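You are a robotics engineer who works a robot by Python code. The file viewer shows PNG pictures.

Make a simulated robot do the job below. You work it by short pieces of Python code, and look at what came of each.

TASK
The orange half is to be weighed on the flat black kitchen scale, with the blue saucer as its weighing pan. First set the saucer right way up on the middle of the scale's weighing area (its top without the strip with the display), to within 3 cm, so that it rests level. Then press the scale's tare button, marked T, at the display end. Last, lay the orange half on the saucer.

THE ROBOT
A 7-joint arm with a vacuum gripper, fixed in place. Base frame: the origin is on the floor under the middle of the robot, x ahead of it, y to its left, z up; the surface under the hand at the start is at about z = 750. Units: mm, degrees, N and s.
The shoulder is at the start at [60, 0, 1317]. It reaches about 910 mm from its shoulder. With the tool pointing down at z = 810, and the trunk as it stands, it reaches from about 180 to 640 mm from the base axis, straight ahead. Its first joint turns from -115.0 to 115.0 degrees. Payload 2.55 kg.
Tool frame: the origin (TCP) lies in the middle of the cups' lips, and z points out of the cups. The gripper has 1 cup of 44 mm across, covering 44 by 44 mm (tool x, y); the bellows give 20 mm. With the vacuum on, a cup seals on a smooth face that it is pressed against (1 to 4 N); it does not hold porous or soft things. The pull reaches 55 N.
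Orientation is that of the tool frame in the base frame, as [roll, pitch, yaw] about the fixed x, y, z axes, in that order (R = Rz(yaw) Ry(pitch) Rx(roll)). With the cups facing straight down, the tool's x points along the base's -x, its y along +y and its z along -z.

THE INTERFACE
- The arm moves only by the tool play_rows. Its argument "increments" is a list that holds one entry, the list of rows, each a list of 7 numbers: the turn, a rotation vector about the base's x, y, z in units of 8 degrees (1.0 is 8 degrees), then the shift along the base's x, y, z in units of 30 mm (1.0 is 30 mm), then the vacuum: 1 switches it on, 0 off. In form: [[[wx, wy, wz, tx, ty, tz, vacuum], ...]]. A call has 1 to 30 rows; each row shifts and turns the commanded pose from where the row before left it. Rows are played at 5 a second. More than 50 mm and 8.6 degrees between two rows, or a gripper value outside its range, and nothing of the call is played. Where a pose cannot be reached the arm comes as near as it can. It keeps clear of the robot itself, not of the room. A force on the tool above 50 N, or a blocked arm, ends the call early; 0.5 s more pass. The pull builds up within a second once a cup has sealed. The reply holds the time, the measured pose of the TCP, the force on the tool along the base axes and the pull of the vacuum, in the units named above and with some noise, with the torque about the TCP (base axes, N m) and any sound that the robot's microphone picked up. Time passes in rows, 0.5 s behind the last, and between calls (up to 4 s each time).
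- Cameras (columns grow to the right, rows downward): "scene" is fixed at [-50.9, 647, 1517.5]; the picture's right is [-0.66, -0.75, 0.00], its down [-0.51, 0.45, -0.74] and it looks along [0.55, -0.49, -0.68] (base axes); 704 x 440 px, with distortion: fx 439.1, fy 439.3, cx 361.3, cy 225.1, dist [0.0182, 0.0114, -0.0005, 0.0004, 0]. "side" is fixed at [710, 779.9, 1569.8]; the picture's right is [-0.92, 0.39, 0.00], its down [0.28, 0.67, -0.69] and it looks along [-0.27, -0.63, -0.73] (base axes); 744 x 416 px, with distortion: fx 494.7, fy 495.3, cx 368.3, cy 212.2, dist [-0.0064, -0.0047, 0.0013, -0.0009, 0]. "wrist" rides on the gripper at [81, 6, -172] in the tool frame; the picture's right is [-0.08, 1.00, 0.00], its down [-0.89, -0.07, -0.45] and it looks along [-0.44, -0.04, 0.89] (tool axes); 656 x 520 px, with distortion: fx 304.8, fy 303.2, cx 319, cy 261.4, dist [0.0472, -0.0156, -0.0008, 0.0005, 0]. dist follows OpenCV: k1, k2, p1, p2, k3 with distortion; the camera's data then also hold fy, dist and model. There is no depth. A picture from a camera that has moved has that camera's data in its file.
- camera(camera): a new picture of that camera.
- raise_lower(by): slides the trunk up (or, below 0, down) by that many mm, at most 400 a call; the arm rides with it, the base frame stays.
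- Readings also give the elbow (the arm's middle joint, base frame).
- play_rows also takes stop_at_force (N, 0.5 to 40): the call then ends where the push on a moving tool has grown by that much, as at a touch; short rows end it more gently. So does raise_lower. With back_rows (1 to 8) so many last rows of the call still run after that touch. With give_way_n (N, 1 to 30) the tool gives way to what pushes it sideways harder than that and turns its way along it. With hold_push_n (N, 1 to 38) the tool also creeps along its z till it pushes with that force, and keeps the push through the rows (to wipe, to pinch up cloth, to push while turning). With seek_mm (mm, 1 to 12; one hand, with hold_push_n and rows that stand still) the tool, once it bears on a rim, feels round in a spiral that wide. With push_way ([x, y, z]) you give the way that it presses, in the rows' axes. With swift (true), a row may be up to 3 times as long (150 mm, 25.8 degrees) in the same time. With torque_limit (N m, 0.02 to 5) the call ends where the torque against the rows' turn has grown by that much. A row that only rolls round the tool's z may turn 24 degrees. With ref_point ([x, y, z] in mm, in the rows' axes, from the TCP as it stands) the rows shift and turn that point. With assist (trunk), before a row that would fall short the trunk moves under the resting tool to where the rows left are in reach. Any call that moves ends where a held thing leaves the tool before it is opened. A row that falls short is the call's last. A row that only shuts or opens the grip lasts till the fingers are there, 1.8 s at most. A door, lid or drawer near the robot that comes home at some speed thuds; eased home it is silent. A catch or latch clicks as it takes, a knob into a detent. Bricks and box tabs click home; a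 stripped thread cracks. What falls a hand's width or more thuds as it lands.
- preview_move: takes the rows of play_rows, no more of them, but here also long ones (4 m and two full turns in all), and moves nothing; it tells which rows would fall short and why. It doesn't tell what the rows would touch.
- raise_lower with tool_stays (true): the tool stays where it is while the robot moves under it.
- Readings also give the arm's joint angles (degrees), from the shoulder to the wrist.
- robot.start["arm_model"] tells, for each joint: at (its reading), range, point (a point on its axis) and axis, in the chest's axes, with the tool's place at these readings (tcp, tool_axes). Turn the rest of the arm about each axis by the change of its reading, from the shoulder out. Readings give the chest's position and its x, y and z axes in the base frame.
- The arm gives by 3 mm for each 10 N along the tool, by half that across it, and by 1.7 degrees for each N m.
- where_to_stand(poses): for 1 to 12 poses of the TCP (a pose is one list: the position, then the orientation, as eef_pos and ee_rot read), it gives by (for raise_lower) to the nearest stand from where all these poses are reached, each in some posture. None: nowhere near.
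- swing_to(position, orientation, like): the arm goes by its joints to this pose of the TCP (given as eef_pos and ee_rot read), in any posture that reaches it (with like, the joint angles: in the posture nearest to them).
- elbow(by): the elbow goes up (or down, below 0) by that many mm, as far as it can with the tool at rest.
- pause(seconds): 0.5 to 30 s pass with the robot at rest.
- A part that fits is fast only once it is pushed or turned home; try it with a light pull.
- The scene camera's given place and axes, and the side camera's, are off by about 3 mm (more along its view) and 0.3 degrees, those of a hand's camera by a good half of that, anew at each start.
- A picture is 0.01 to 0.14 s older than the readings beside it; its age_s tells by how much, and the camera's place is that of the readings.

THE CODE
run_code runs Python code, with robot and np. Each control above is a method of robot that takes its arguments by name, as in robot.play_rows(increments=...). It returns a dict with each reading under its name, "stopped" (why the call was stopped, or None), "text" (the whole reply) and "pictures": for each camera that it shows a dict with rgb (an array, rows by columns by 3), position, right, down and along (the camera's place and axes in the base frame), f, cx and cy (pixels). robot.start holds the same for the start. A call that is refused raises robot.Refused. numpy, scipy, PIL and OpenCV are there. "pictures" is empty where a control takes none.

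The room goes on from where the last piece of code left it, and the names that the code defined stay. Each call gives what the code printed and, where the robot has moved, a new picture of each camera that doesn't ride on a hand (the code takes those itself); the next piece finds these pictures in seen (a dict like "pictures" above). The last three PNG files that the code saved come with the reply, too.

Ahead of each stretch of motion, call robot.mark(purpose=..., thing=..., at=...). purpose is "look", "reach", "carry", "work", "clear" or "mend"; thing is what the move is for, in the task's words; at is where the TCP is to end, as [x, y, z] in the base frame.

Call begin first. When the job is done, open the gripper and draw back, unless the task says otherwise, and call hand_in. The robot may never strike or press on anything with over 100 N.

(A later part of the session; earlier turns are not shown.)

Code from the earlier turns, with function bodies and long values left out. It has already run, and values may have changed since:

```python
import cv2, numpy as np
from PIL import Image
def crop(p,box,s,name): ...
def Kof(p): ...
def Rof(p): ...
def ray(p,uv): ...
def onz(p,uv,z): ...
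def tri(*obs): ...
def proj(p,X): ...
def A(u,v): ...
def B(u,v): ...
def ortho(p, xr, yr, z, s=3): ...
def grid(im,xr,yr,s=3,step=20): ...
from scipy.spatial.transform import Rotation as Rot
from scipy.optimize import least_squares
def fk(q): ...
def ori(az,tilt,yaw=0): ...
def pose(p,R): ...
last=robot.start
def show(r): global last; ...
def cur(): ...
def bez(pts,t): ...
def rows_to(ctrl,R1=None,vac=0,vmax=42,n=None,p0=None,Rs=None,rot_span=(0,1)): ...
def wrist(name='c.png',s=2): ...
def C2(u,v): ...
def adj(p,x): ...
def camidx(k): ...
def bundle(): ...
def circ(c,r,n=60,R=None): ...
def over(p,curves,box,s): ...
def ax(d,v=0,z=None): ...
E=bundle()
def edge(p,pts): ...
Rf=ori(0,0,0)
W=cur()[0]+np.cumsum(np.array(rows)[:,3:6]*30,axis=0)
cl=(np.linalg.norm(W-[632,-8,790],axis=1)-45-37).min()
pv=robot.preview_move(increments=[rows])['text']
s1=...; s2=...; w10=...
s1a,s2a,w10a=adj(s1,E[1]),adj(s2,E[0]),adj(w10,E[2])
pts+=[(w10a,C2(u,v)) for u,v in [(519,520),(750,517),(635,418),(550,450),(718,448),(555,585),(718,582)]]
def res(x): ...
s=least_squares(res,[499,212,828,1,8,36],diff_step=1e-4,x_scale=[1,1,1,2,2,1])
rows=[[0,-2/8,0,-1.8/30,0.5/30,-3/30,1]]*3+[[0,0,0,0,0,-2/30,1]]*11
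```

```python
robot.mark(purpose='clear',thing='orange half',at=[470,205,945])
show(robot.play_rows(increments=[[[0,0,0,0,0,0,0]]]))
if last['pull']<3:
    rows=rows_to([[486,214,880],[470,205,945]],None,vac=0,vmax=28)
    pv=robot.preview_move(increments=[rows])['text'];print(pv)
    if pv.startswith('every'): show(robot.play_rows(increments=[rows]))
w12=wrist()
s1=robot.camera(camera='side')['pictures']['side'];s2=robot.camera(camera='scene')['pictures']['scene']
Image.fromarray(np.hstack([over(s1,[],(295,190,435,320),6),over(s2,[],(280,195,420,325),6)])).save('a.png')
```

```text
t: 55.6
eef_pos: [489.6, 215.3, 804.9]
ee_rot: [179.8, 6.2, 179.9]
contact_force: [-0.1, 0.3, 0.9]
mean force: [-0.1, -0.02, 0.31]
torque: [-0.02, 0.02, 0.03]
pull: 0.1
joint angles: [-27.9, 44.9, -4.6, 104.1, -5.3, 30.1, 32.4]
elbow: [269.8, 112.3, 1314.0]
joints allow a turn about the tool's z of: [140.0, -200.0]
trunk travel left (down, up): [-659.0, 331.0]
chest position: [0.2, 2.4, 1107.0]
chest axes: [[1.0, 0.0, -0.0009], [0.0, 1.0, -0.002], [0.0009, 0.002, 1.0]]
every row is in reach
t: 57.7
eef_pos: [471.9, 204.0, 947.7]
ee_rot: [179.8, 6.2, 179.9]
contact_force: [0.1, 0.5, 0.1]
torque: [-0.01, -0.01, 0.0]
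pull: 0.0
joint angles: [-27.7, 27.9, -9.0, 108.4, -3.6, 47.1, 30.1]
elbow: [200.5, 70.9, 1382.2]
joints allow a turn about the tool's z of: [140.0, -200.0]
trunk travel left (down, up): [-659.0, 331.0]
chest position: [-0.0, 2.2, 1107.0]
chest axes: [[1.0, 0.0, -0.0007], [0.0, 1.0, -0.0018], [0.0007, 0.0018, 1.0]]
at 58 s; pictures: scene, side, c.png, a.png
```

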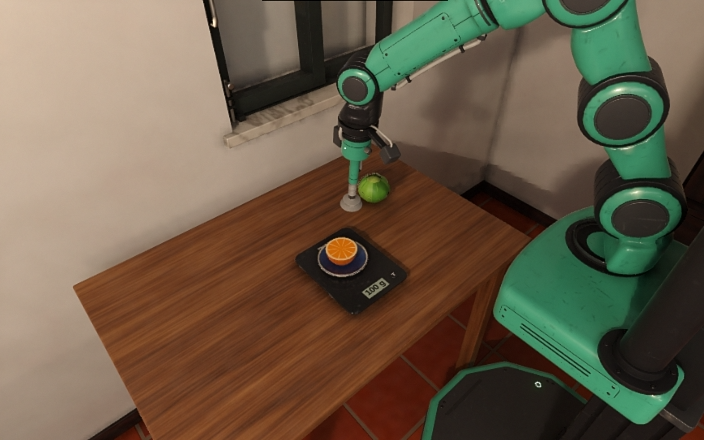

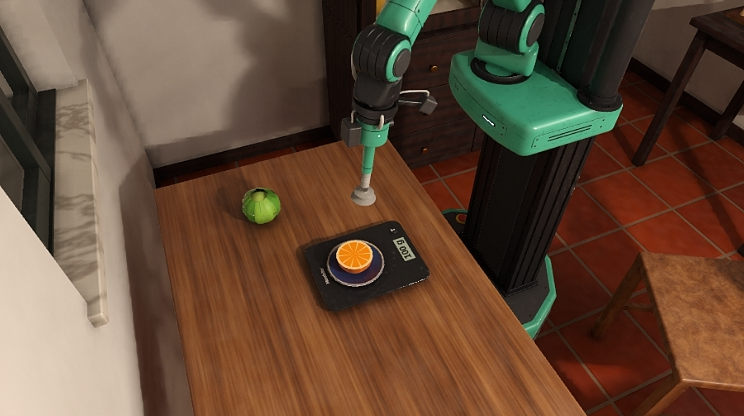

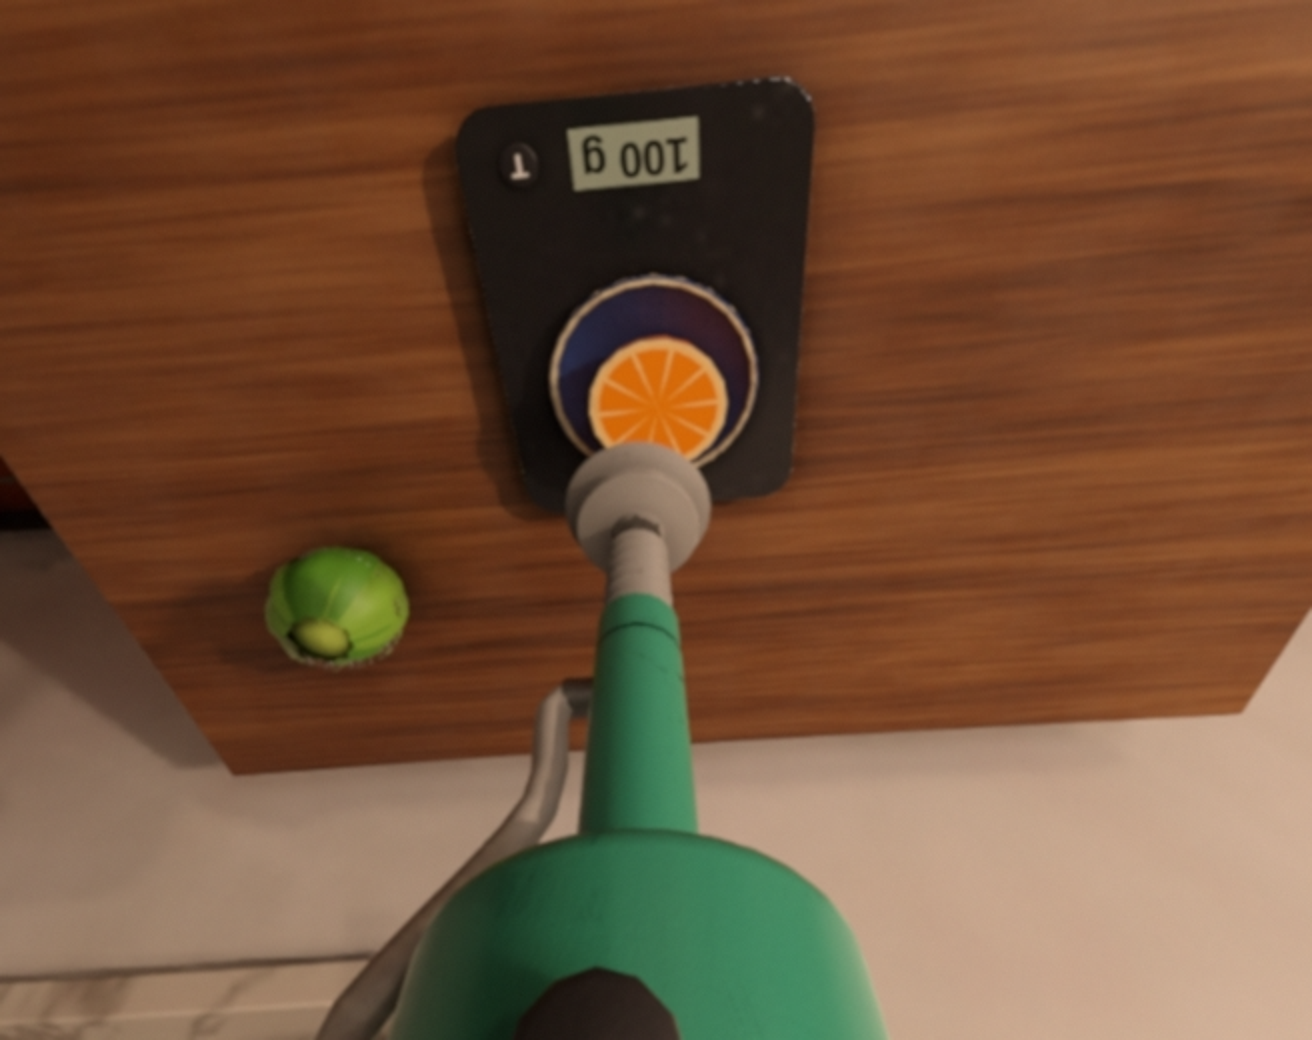

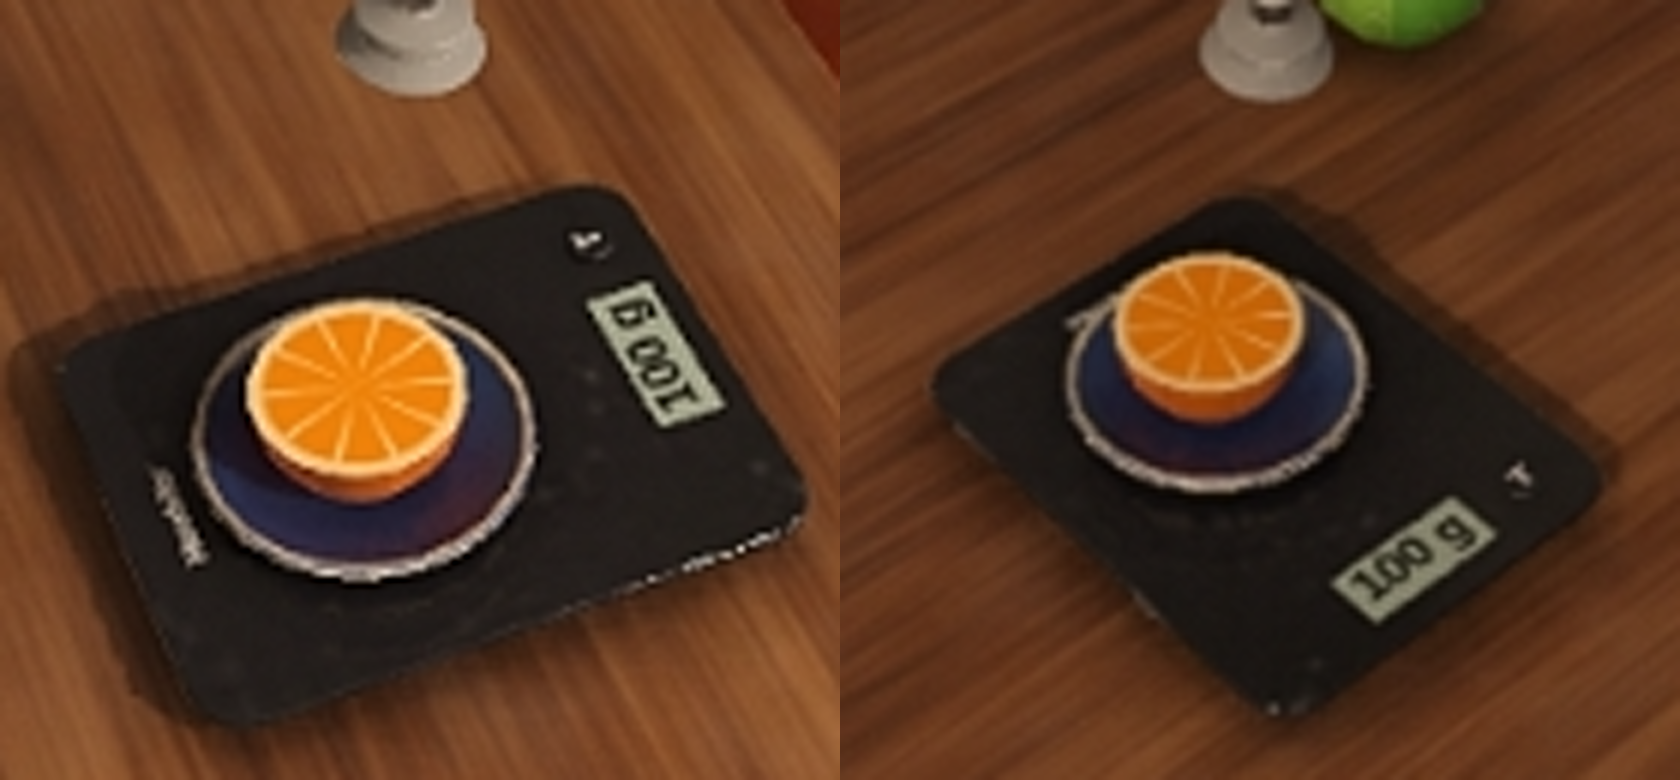

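Request:
hand_in()

```text
Handed in.
```

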